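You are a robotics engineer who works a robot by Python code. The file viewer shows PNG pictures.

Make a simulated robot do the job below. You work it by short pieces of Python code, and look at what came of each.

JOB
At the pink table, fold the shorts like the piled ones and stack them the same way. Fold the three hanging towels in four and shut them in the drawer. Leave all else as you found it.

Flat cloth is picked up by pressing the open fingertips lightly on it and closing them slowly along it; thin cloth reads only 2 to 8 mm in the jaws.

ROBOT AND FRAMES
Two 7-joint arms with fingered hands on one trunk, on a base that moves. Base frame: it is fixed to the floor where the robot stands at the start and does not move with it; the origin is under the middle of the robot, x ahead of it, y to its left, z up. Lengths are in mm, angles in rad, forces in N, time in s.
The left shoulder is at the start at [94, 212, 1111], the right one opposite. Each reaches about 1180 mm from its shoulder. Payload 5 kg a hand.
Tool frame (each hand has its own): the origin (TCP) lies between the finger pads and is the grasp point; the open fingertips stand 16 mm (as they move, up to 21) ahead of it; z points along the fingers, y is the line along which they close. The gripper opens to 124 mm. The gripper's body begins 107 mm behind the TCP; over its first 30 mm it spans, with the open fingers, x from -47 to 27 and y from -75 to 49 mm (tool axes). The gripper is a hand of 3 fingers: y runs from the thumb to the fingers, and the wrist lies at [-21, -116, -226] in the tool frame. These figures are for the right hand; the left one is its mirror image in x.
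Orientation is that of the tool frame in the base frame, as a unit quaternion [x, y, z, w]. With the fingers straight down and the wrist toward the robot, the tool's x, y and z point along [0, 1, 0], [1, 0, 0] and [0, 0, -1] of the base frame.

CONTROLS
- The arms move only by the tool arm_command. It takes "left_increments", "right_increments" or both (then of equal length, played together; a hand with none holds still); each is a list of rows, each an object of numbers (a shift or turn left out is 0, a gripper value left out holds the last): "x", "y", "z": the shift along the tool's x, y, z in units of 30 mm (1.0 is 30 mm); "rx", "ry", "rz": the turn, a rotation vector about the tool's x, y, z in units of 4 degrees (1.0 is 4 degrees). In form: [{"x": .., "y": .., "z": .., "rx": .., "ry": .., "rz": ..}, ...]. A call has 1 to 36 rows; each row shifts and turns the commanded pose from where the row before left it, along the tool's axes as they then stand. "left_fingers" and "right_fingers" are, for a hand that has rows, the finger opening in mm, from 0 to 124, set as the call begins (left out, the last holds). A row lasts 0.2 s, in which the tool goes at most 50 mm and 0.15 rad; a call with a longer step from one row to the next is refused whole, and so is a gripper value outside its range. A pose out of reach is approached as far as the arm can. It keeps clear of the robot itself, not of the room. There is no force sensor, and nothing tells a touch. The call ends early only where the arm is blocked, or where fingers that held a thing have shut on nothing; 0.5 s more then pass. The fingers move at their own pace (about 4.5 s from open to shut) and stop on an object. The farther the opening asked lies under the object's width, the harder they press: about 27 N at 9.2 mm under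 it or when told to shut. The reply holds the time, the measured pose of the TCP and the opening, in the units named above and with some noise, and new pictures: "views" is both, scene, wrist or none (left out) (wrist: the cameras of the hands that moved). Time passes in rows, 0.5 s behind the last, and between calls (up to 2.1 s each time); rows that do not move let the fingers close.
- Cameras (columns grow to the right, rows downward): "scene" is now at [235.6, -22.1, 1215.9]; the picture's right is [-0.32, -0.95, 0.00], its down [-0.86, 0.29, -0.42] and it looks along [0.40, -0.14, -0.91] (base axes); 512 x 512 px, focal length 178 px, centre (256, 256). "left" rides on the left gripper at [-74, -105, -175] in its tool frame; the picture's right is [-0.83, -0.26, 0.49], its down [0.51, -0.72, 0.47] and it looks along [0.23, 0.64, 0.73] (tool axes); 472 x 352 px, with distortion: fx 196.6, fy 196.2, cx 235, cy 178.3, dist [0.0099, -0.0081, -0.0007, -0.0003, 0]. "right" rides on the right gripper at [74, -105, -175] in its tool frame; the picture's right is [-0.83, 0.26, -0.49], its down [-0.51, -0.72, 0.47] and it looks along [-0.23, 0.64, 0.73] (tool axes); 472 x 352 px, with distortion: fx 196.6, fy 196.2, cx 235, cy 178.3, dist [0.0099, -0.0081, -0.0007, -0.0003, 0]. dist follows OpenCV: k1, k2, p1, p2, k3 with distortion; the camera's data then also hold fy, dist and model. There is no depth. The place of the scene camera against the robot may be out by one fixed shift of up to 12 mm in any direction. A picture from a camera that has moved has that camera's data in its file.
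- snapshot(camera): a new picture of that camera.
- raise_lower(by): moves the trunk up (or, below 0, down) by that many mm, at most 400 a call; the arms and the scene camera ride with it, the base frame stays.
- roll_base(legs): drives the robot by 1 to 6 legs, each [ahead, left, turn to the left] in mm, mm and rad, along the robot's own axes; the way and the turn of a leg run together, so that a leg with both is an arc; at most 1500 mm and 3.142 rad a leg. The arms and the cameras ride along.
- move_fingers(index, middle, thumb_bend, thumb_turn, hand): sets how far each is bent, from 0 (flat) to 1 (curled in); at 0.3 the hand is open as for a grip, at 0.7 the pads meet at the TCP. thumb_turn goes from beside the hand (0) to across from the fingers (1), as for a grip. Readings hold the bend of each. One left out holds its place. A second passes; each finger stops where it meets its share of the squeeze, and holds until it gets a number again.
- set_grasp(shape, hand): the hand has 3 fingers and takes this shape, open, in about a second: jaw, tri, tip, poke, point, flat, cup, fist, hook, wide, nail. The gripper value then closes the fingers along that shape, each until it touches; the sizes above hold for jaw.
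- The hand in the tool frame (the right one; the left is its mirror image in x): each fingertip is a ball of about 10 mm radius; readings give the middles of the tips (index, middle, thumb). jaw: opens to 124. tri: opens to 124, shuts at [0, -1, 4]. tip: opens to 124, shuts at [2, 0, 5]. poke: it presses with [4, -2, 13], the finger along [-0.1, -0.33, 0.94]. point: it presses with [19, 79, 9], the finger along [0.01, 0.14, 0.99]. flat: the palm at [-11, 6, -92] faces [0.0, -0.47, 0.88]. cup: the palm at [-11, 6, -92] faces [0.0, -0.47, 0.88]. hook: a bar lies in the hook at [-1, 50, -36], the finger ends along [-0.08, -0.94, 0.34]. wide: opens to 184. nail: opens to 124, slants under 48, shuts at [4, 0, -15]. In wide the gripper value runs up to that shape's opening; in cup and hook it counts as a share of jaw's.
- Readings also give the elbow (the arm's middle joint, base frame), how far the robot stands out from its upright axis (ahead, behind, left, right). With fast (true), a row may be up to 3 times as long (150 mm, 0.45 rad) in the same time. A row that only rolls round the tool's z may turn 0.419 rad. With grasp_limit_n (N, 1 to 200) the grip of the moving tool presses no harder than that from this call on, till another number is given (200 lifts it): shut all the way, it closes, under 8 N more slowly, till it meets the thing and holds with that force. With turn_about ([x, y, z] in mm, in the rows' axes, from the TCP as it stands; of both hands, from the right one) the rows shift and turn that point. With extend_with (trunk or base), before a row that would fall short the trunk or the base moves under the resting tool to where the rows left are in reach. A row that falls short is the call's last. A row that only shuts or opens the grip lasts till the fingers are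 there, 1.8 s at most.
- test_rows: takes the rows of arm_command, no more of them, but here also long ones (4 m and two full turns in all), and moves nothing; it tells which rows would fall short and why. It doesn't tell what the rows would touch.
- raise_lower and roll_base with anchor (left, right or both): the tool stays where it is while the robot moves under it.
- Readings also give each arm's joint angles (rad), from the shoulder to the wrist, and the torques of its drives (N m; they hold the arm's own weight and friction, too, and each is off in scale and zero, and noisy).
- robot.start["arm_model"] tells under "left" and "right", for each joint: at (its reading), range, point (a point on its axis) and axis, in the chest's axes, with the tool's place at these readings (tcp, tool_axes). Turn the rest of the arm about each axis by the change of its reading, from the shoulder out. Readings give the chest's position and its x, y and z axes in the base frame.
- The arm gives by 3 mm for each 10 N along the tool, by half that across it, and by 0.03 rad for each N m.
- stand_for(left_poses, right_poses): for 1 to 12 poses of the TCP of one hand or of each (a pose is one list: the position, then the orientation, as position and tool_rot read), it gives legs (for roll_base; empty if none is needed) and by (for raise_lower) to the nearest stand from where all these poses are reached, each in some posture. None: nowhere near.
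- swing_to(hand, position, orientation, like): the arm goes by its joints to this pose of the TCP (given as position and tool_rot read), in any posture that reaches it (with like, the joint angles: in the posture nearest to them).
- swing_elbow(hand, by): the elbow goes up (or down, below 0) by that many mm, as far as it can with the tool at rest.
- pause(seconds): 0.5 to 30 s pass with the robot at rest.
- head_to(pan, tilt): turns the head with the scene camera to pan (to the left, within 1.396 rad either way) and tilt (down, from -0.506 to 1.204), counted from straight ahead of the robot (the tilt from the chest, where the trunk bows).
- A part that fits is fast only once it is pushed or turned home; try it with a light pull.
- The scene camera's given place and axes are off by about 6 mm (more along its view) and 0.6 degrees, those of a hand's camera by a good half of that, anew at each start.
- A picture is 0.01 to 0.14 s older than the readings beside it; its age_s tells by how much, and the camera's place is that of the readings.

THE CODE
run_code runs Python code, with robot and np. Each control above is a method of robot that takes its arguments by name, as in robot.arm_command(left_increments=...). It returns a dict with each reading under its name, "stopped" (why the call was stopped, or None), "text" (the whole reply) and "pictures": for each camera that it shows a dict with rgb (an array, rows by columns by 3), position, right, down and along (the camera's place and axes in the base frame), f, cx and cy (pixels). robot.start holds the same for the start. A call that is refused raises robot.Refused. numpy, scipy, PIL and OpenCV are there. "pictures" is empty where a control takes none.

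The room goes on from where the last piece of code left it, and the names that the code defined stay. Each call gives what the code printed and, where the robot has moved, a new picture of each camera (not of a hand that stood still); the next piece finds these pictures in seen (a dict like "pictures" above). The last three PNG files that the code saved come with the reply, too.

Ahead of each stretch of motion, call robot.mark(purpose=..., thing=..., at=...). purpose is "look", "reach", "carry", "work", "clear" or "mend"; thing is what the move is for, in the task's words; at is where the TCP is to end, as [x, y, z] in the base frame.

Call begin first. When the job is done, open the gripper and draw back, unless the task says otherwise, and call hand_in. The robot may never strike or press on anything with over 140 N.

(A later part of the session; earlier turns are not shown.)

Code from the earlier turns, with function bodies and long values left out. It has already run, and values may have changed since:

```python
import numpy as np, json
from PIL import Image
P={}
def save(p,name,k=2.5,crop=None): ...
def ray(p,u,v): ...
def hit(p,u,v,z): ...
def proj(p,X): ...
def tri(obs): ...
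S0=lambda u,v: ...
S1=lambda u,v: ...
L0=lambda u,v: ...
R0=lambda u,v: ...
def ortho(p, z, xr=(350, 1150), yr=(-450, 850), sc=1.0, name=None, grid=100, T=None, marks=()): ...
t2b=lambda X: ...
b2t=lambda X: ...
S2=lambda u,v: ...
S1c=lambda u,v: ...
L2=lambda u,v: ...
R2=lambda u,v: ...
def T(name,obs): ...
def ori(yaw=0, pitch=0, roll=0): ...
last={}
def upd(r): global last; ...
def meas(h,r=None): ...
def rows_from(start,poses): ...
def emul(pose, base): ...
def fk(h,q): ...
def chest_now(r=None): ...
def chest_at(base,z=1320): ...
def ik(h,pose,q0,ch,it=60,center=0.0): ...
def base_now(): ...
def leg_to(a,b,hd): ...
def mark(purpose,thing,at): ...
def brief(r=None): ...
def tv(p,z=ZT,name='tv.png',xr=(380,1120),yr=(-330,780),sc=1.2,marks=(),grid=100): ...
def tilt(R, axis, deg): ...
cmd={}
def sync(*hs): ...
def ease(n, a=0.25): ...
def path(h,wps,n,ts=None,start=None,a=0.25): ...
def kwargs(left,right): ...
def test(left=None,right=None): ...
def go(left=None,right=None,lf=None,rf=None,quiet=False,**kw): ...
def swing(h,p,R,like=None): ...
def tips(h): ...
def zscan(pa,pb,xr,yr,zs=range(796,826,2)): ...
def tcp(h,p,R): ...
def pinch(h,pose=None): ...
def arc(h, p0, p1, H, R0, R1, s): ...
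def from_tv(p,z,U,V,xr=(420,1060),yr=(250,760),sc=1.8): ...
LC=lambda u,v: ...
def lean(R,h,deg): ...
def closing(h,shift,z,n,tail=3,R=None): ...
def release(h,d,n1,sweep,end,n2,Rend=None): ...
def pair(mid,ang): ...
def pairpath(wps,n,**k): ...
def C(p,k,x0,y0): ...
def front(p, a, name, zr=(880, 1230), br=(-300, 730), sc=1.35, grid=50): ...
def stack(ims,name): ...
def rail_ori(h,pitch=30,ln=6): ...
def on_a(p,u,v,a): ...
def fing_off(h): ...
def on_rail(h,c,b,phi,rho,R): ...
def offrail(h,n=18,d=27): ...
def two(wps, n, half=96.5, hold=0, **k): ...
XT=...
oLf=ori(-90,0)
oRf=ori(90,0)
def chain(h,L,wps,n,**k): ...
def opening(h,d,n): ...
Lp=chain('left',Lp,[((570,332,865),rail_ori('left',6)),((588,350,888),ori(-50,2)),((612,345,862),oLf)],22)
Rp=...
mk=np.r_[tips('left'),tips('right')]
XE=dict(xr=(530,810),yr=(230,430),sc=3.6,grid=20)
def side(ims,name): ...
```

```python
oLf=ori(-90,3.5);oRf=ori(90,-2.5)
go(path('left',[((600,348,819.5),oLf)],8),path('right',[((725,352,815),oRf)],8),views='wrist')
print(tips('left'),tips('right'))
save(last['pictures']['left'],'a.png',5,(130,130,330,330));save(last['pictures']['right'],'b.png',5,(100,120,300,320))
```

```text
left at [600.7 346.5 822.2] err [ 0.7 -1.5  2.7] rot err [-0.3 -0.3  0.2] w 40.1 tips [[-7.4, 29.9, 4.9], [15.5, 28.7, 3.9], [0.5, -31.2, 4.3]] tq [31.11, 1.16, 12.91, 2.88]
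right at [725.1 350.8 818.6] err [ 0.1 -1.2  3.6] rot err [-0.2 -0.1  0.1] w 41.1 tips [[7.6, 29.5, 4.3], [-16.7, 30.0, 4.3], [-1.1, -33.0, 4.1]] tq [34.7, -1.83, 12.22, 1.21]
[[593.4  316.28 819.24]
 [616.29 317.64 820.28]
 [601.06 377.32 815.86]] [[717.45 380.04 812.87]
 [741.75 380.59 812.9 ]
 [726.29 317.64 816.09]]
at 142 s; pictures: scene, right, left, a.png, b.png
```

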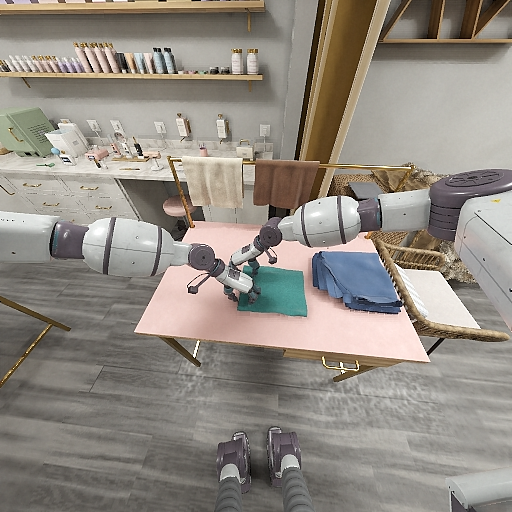

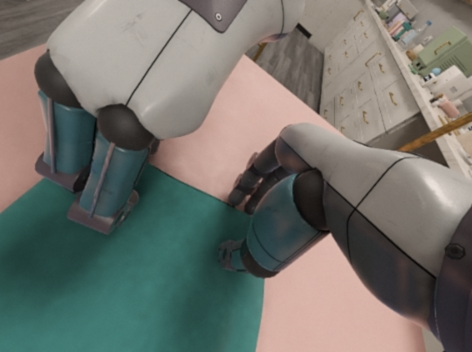

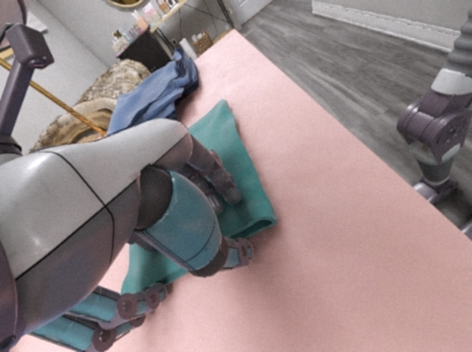

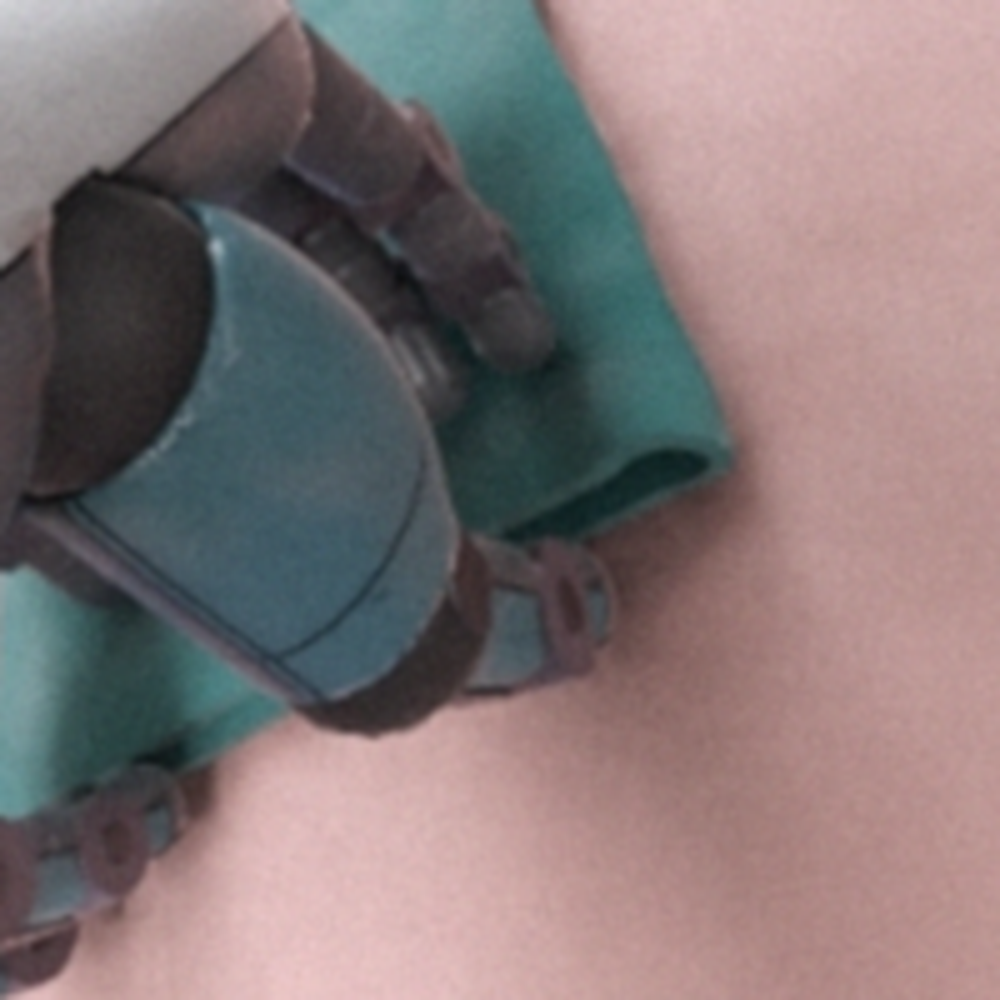

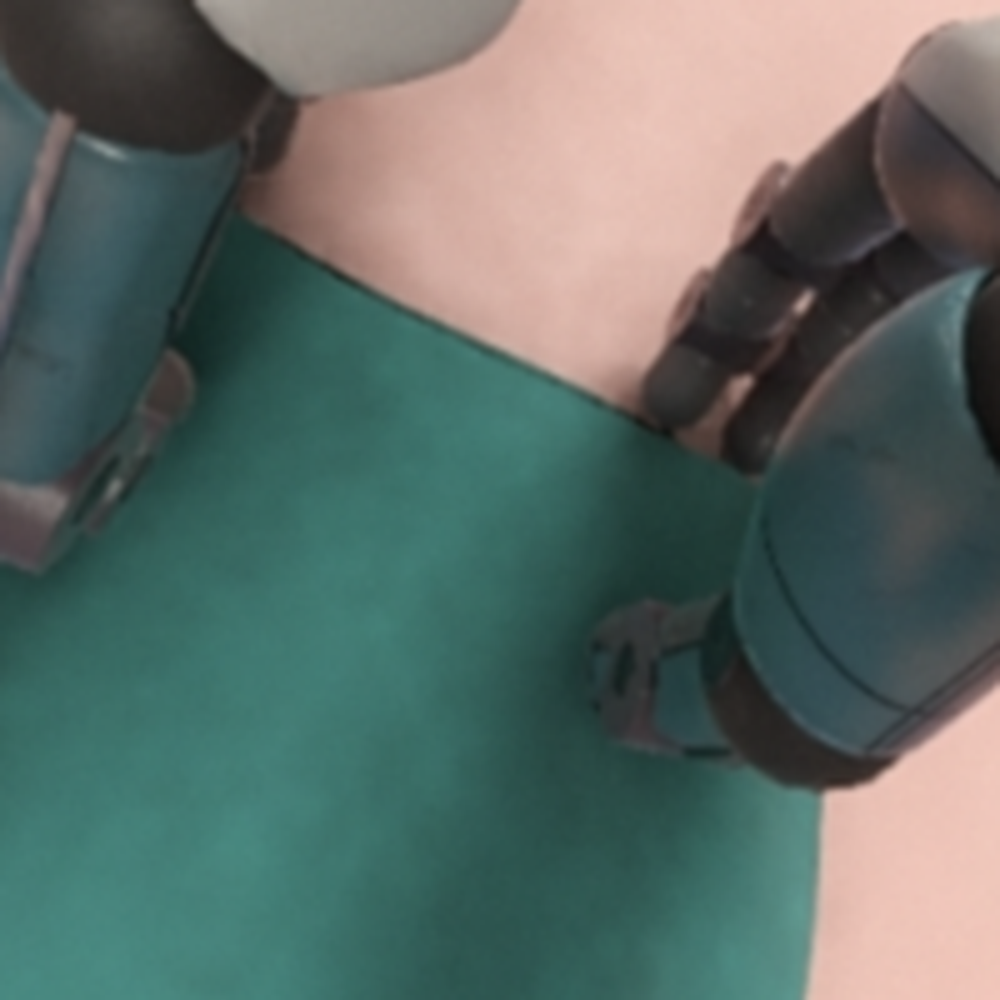

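```python
go(closing('left',(0,-19),819,7),closing('right',(0,-18),815,7),lf=0,rf=0,views='wrist')
print(tips('left'),tips('right'))
save(last['pictures']['left'],'a.png',5,(130,130,330,330));save(last['pictures']['right'],'b.png',5,(100,120,300,320))
```

```text
left at [599.9 327.4 822.6] err [-0.1 -1.6  3.6] rot err [-0.  -0.3  0.1] w 2.0 tips [[-6.4, 8.2, 4.6], [14.6, 8.0, 3.0], [0.0, -13.7, 4.0]] tq [31.88, 0.22, 12.08, 1.88]
right at [723.1 332.7 818.7] err [-1.9 -1.3  3.7] rot err [-0.1 -0.   0.1] w 0.0 tips [[6.7, 1.2, 4.1], [-15.3, 1.0, 4.0], [-0.9, -21.3, 3.2]] tq [36.1, -0.29, 12.48, -0.57]
[[593.49 318.92 818.48]
 [614.48 319.27 820.17]
 [599.84 340.83 817.76]] [[716.4  333.72 814.55]
 [738.4  333.57 814.66]
 [724.04 311.3  816.48]]
at 144 s; pictures: scene, right, left, a.png, b.png
```

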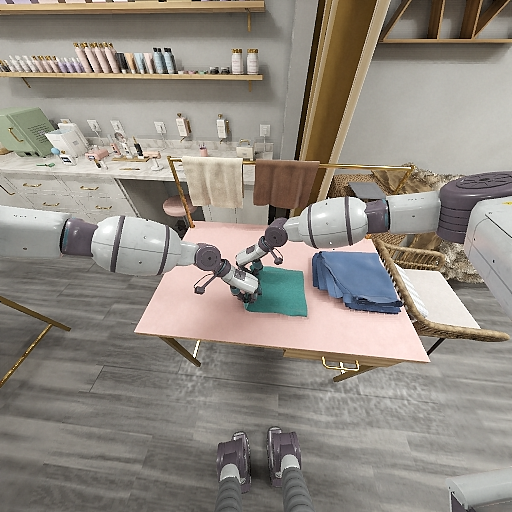

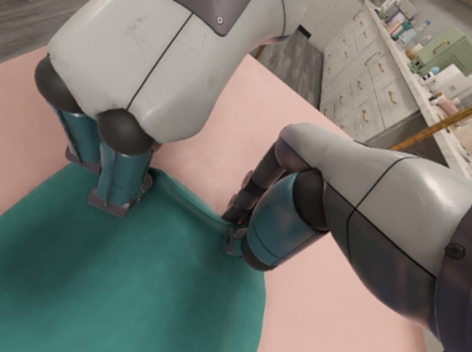

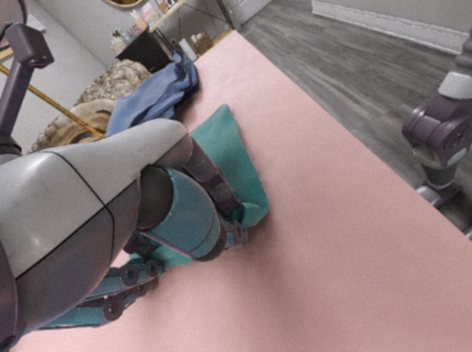

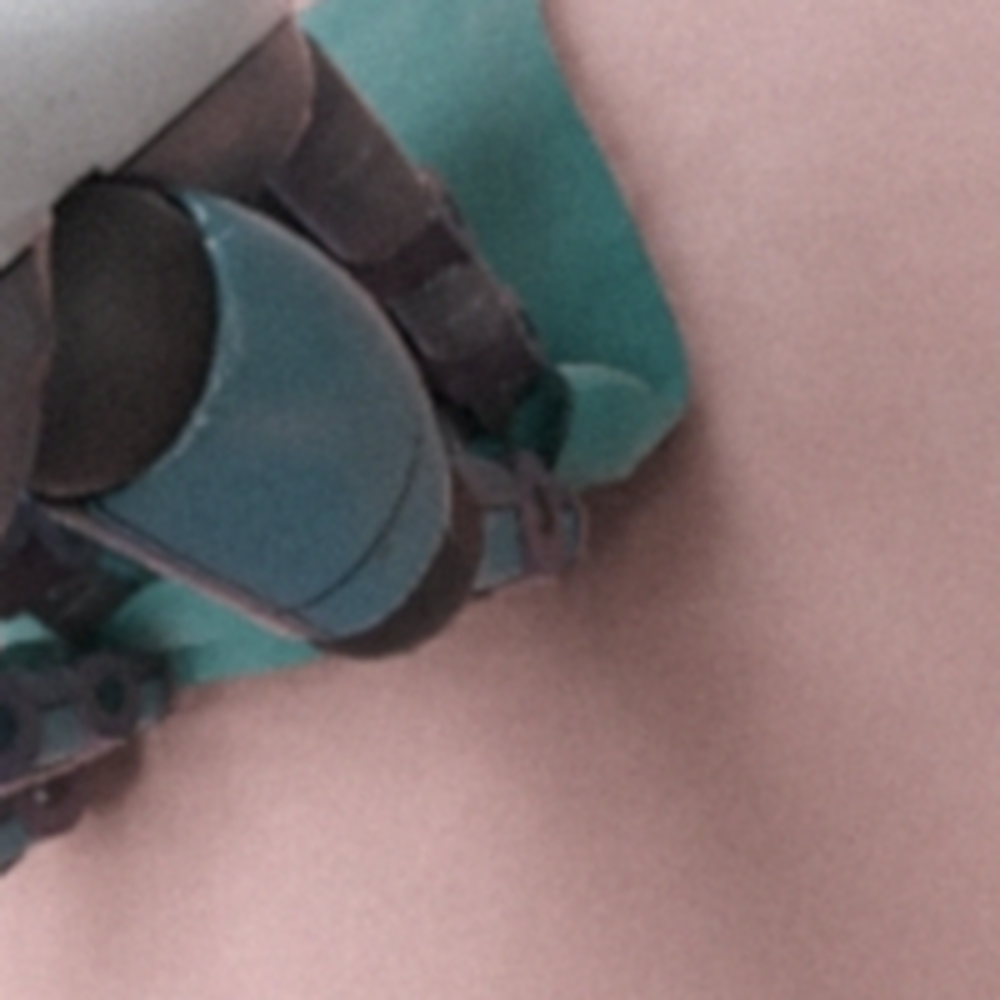

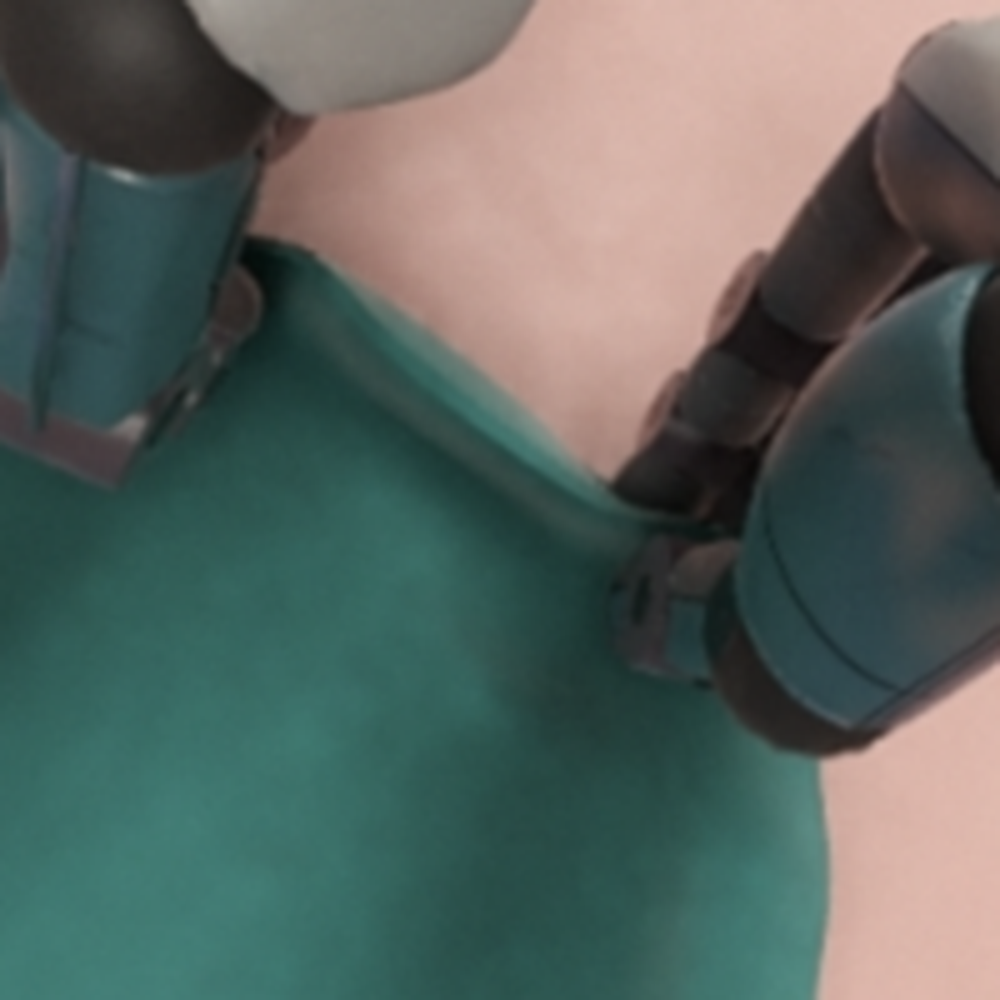

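```python
PO={'left':np.array([3,-3,4.]),'right':np.array([-3,-9,4.])}
pa=pinch('left');pb=pinch('right');print(pa,pb)
A3={'left':(pa,(pa[0],147,832),72,oLf,ori(-90,-6)),'right':(pb,(pb[0],147,828),72,oRf,ori(90,6))}
sf=ease(18)
Lp=arc('left',*A3['left'],sf);Rp=arc('right',*A3['right'],sf)
if test(Lp,Rp):
    mark('work','teal towel, second fold',Rp[-1][0])
    go(Lp,Rp,views='both')
    save(last['pictures']['left'],'a.png',5,(100,130,360,352));save(last['pictures']['right'],'b.png',5,(60,100,320,330));tv(last['pictures']['scene'],814,'c.png',**XT)
```

```text
[603.   331.75 814.82] [728.   324.83 811.4 ]
left_increments 18 max step 19.8 max turn 0.012
right_increments 18 max step 19.2 max turn 0.011
every row is in reach
left at [600.8 142.4 837.3] err [ 0.8 -1.2  1.6] rot err [0.1 0.1 0. ] w 1.7 tips [[-6.7, 6.9, 4.5], [15.0, 6.9, 2.7], [0.0, -13.7, 4.0]] tq [36.07, -0.1, 14.53, 0.74]
right at [725.6 153.8 833.9] err [ 0.6 -1.8  1. ] rot err [-0.2  0.2  0.1] w 0.0 tips [[9.2, 0.4, 3.7], [-14.0, 1.0, 4.8], [-0.5, -20.2, 3.4]] tq [31.46, 4.38, 14.88, 2.48]
at 149 s; pictures: scene, right, left, a.png, b.png, c.png
```

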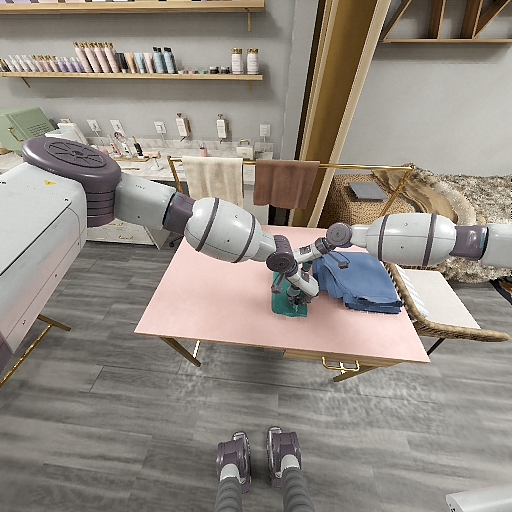

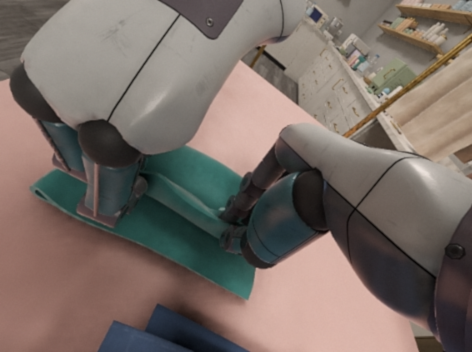

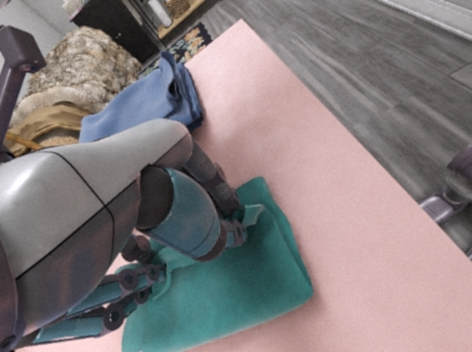

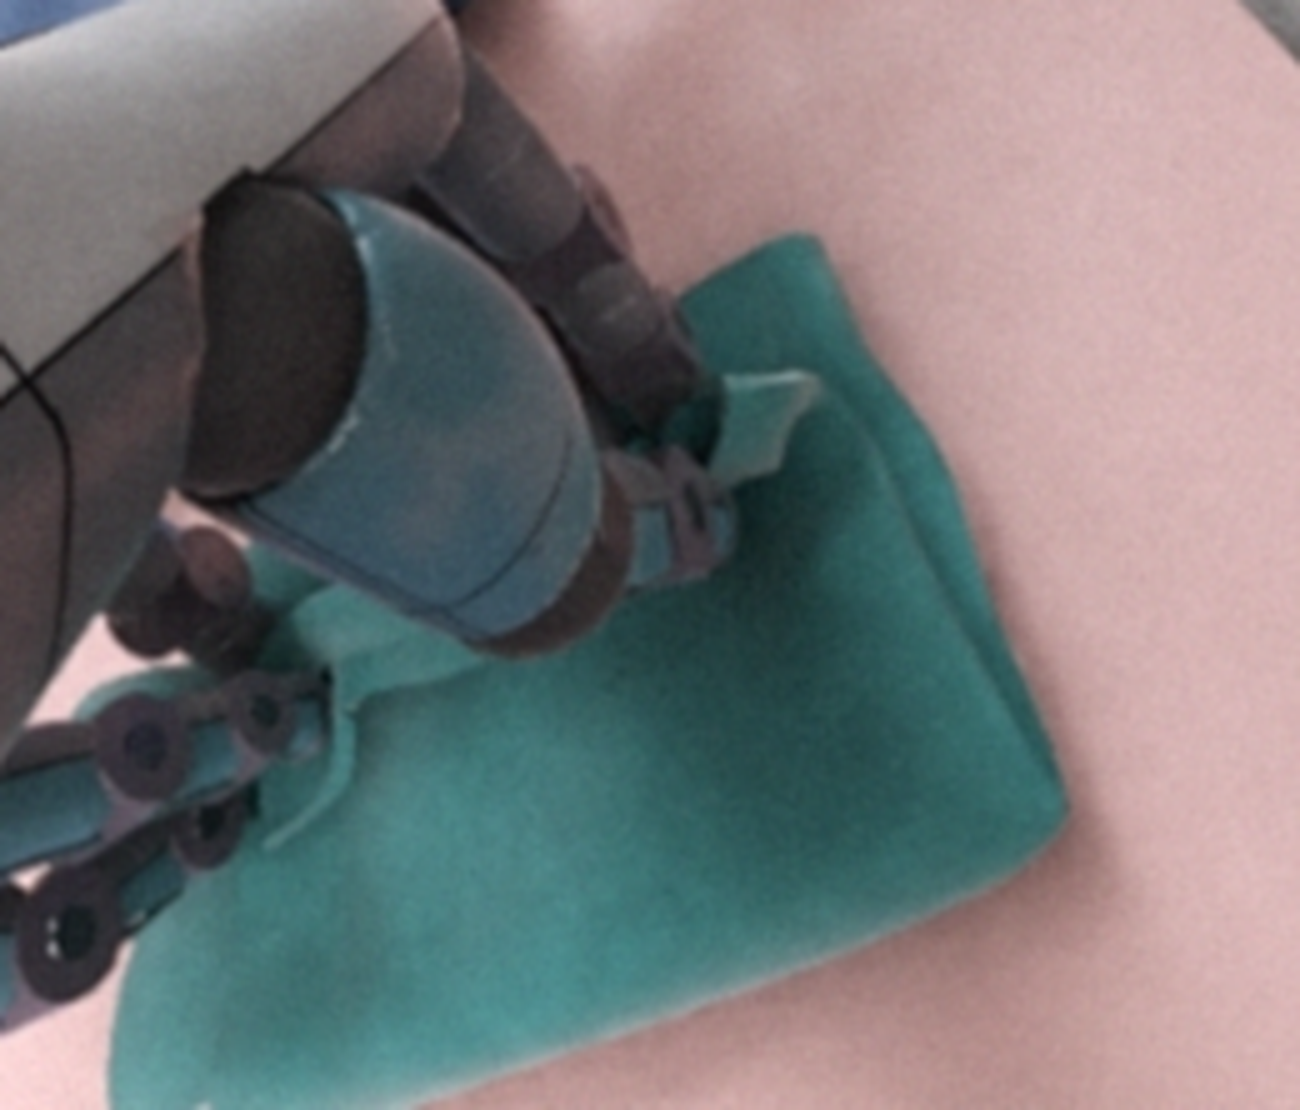

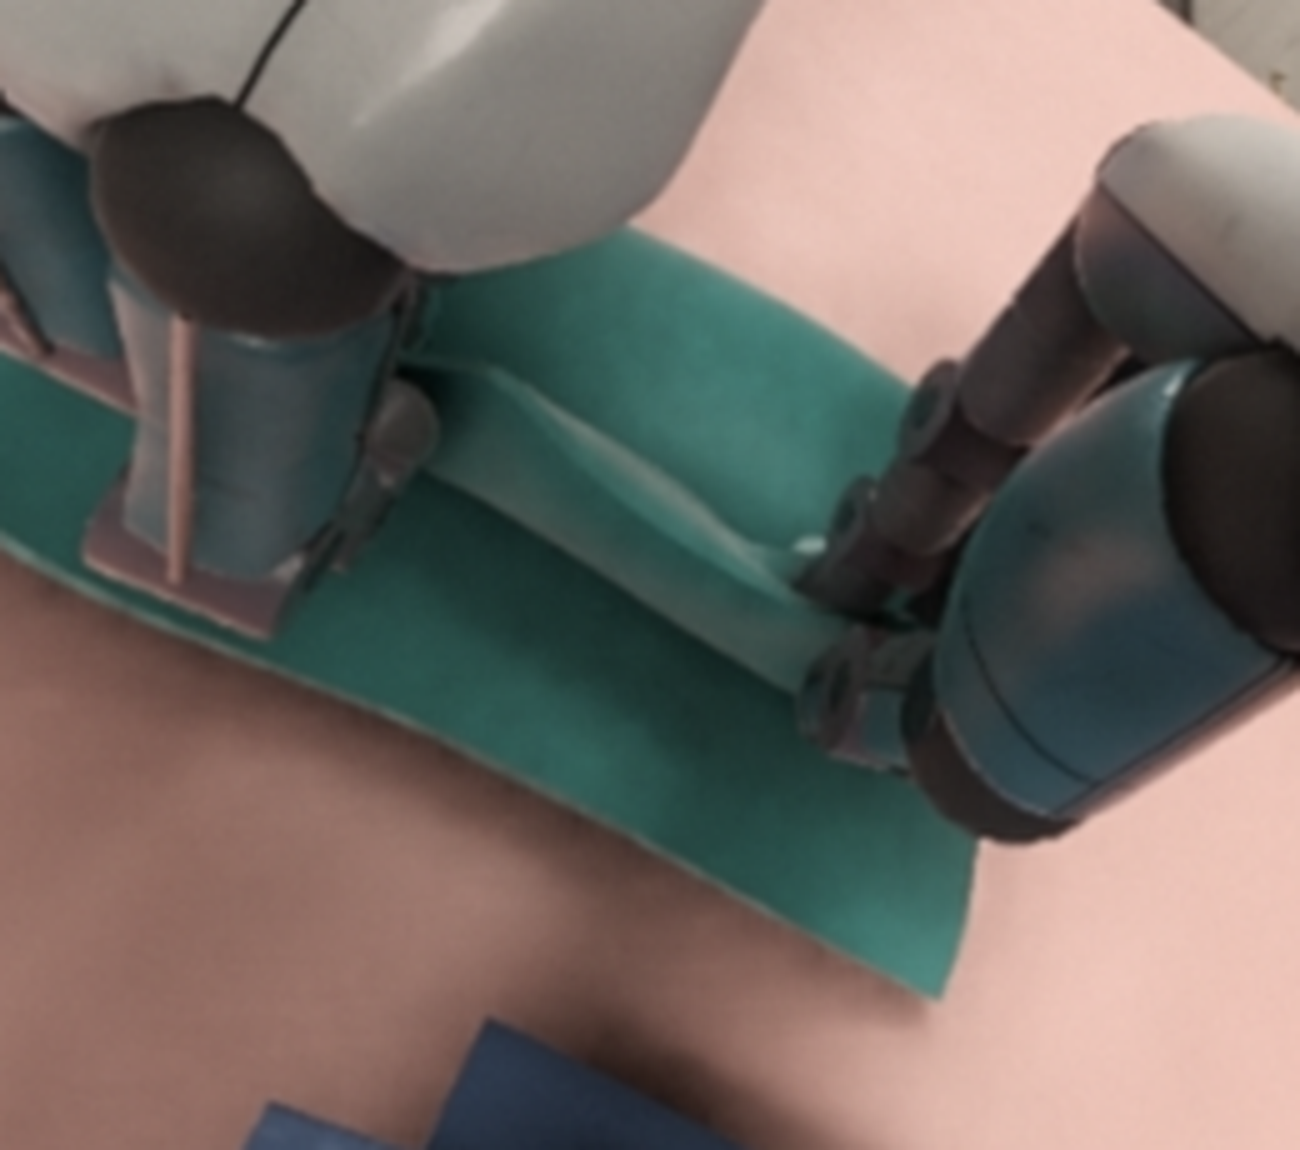

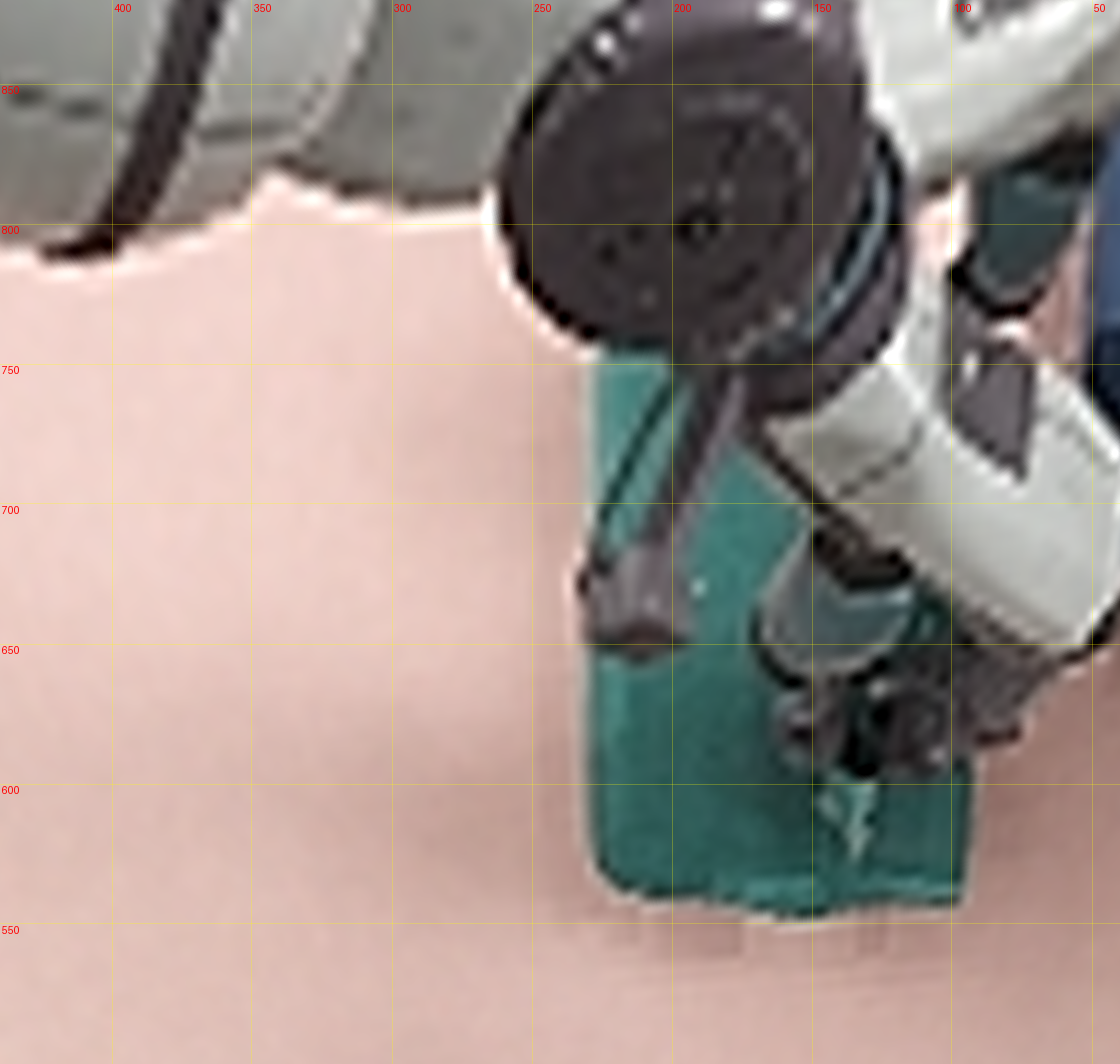

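```python
mark('clear','teal towel',(725,110,900))
Lp=release('left',(0,-16,-1),5,(0,-36,5),(612,110,905),11,ori(-80,0));Rp=release('right',(0,-18,0),5,(0,-36,6),(735,100,905),11,ori(80,0))
if test(Lp,Rp):
    go(Lp,Rp,lf=28,rf=28,views='both')
    save(last['pictures']['left'],'a.png',5,(100,130,360,352));save(last['pictures']['right'],'b.png',5,(60,100,320,330));tv(last['pictures']['scene'],820,'c.png',**XT)
```

```text
left_increments 16 max step 15.0 max turn 0.046
right_increments 16 max step 14.2 max turn 0.046
every row is in reach
left at [613.  109.  906.1] err [ 1.  -1.   1.1] rot err [ 0.  -0.  -0.1] w 26.9 tips [[-9.0, 23.0, 4.3], [15.9, 24.0, 5.0], [0.2, -23.5, 2.9]] tq [36.87, -0.78, 16.51, 1.45]
right at [735.9  98.2 905.6] err [ 0.9 -1.8  0.6] rot err [-0.  -0.1  0.3] w 27.2 tips [[8.5, 24.7, 4.2], [-16.1, 24.2, 4.4], [-0.2, -25.3, 3.6]] tq [28.85, -0.34, 15.91, 0.96]
at 152 s; pictures: scene, right, left, a.png, b.png, c.png
```

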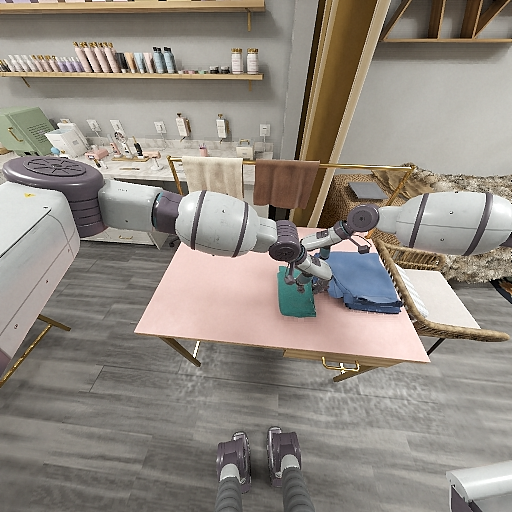

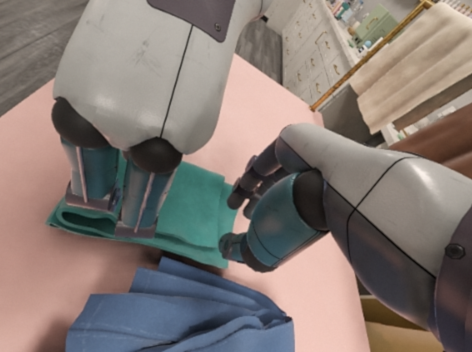

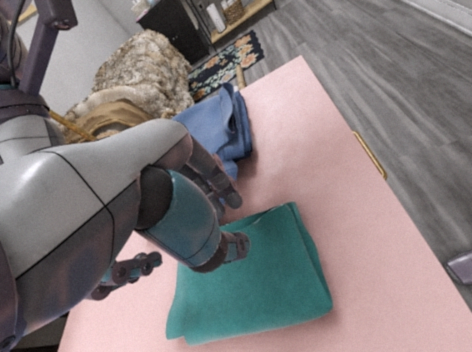

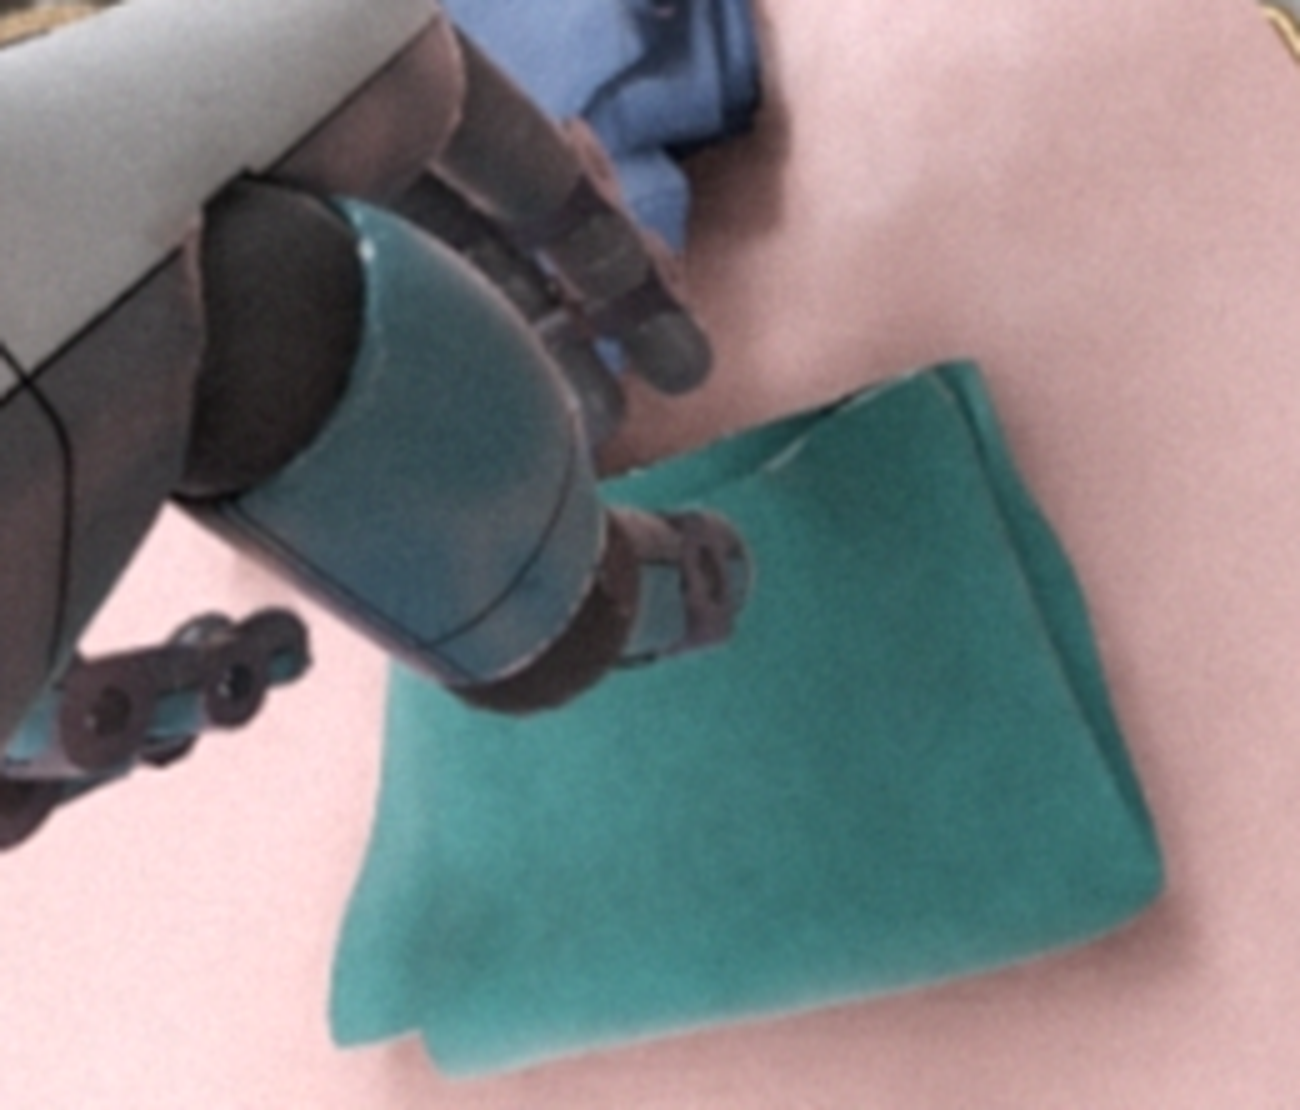

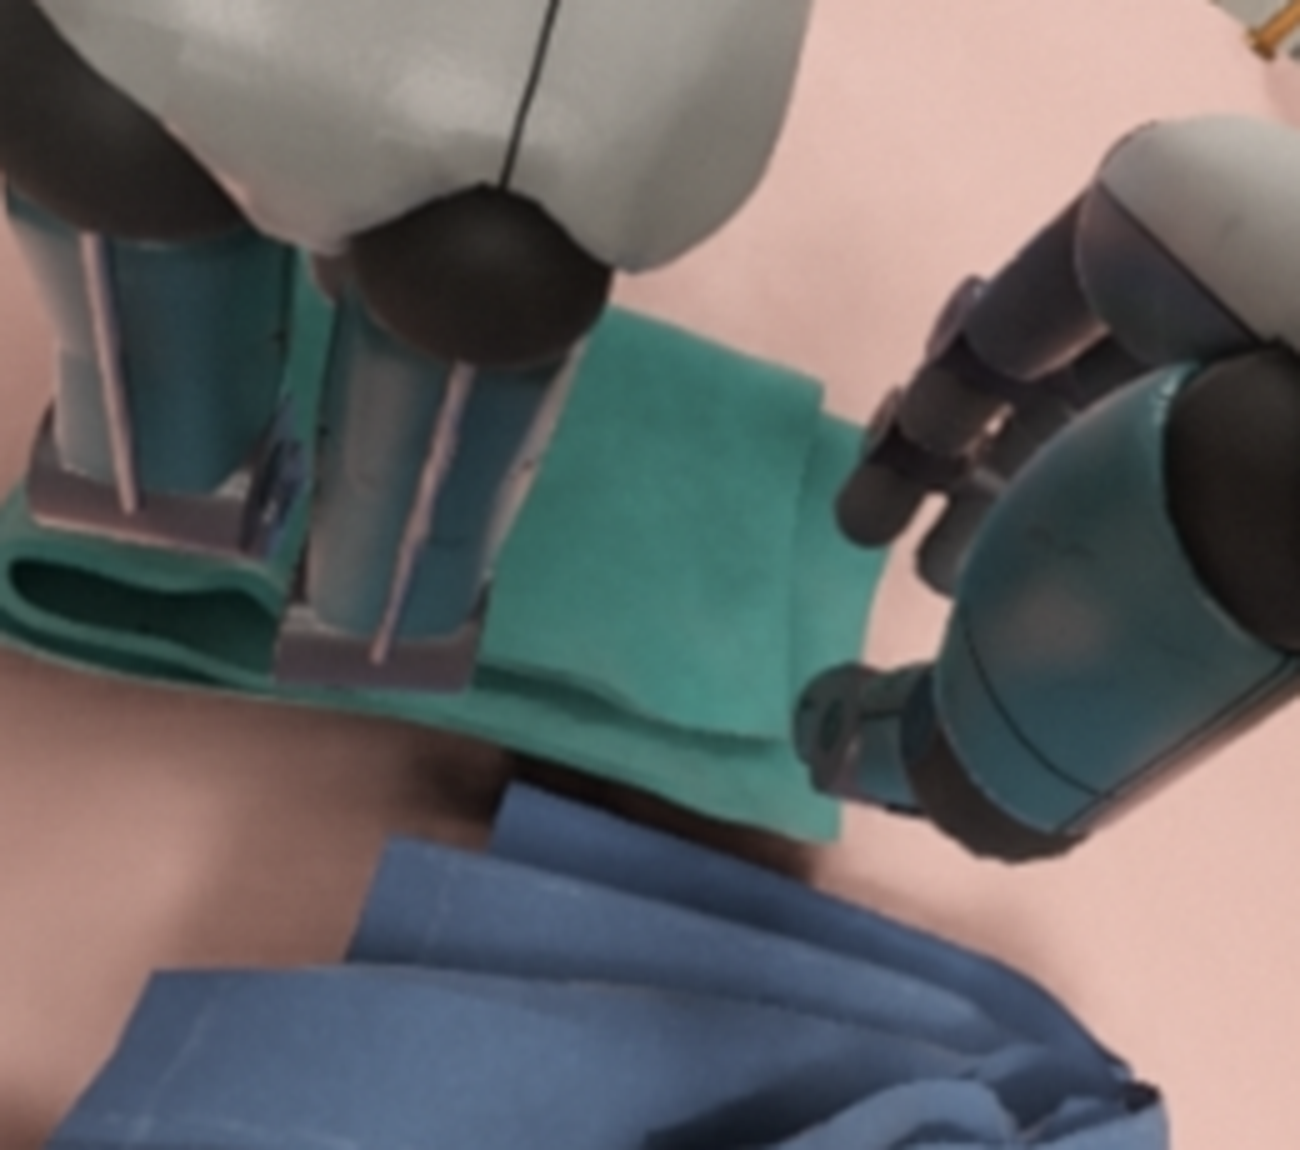

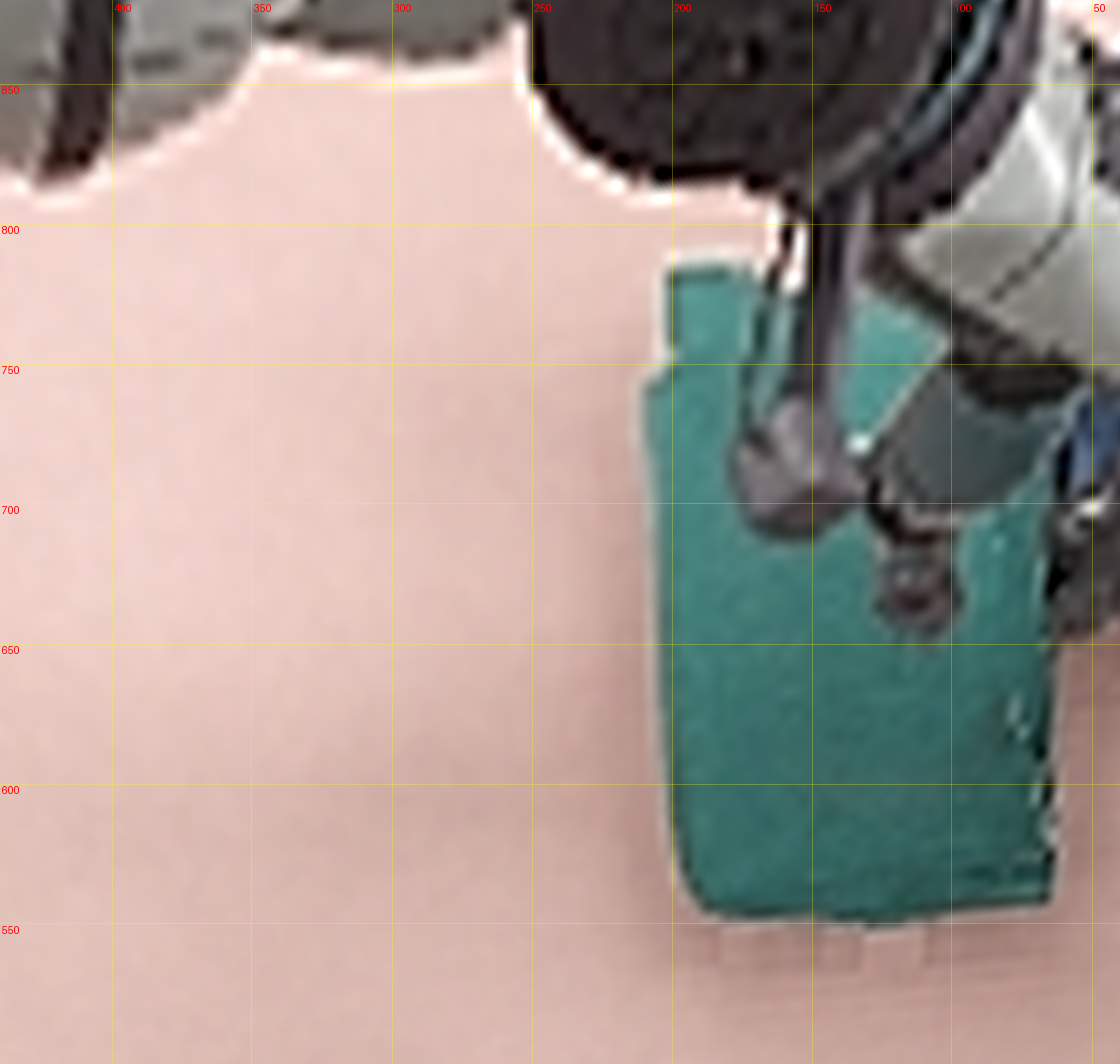

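```python
oL=rail_ori('left');oR=rail_ori('right')
Lp=path('left',[((680,260,1010),ori(-45,8)),((880,305,1185),rail_ori('left',24)),((1002,303,1212),oL)],24)
Rp=path('right',[((790,90,1020),ori(45,8)),((895,105,1185),rail_ori('right',24)),((1002,111,1212),oR)],24)
if test(Lp,Rp):
    mark('reach','brown towel',(1026,111,1164))
    go(Lp,Rp,lf=46,rf=46,views='both');brief()
    pl=last['pictures']['left'];pr=last['pictures']['right'];P['l12']=pl;P['r12']=pr
    stack([front(p,1027,None,zr=(1130,1210),br=(0,410),sc=3.3,grid=10) for p in(pl,pr)]+[front(P[k],1027,None,zr=(1130,1210),br=(-300,110),sc=3.3,grid=10) for k in('l11','r11')],'a.png')
    tv(last['pictures']['scene'],820,'c.png',**XT)
```

```text
left_increments 24 max step 35.1 max turn 0.124
right_increments 24 max step 27.4 max turn 0.132
every row is in reach
left at [1002.9  302.5 1212.7] err [ 0.9 -0.5  0.7] rot err [ 0.2  0.1 -0.2] w 44.5 tips [[-8.1, 32.8, 4.7], [16.5, 33.7, 5.1], [0.4, -34.0, 3.2]] tq [45.34, 0.81, 18.25, -0.76]
right at [1002.9  111.4 1212.2] err [0.9 0.4 0.2] rot err [0.2 0.3 0. ] w 43.9 tips [[8.0, 32.2, 5.0], [-16.3, 31.7, 4.7], [0.8, -34.1, 3.8]] tq [36.83, -3.76, 18.31, -2.15]
t 157.6 stopped None base [ 88.17 232.93   0.19] chest [ 117.56  239.73 1319.7 ]
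left [1002.9  302.5 1212.7] z [ 0.5  -0.1  -0.86] y [ 0.87 -0.    0.5 ] w 44.5 q [ 1.93  0.4  -1.51  1.56  0.55 -0.97  1.29] elb [ 511.  689. 1320.]
right [1002.9  111.4 1212.2] z [ 0.49  0.11 -0.86] y [ 0.87 -0.    0.5 ] w 43.9 q [ 2.03  1.01 -1.65  1.83  0.56 -0.98  1.38] elb [ 527. -289. 1344.]
at 158 s; pictures: scene, right, left, a.png, c.png
```

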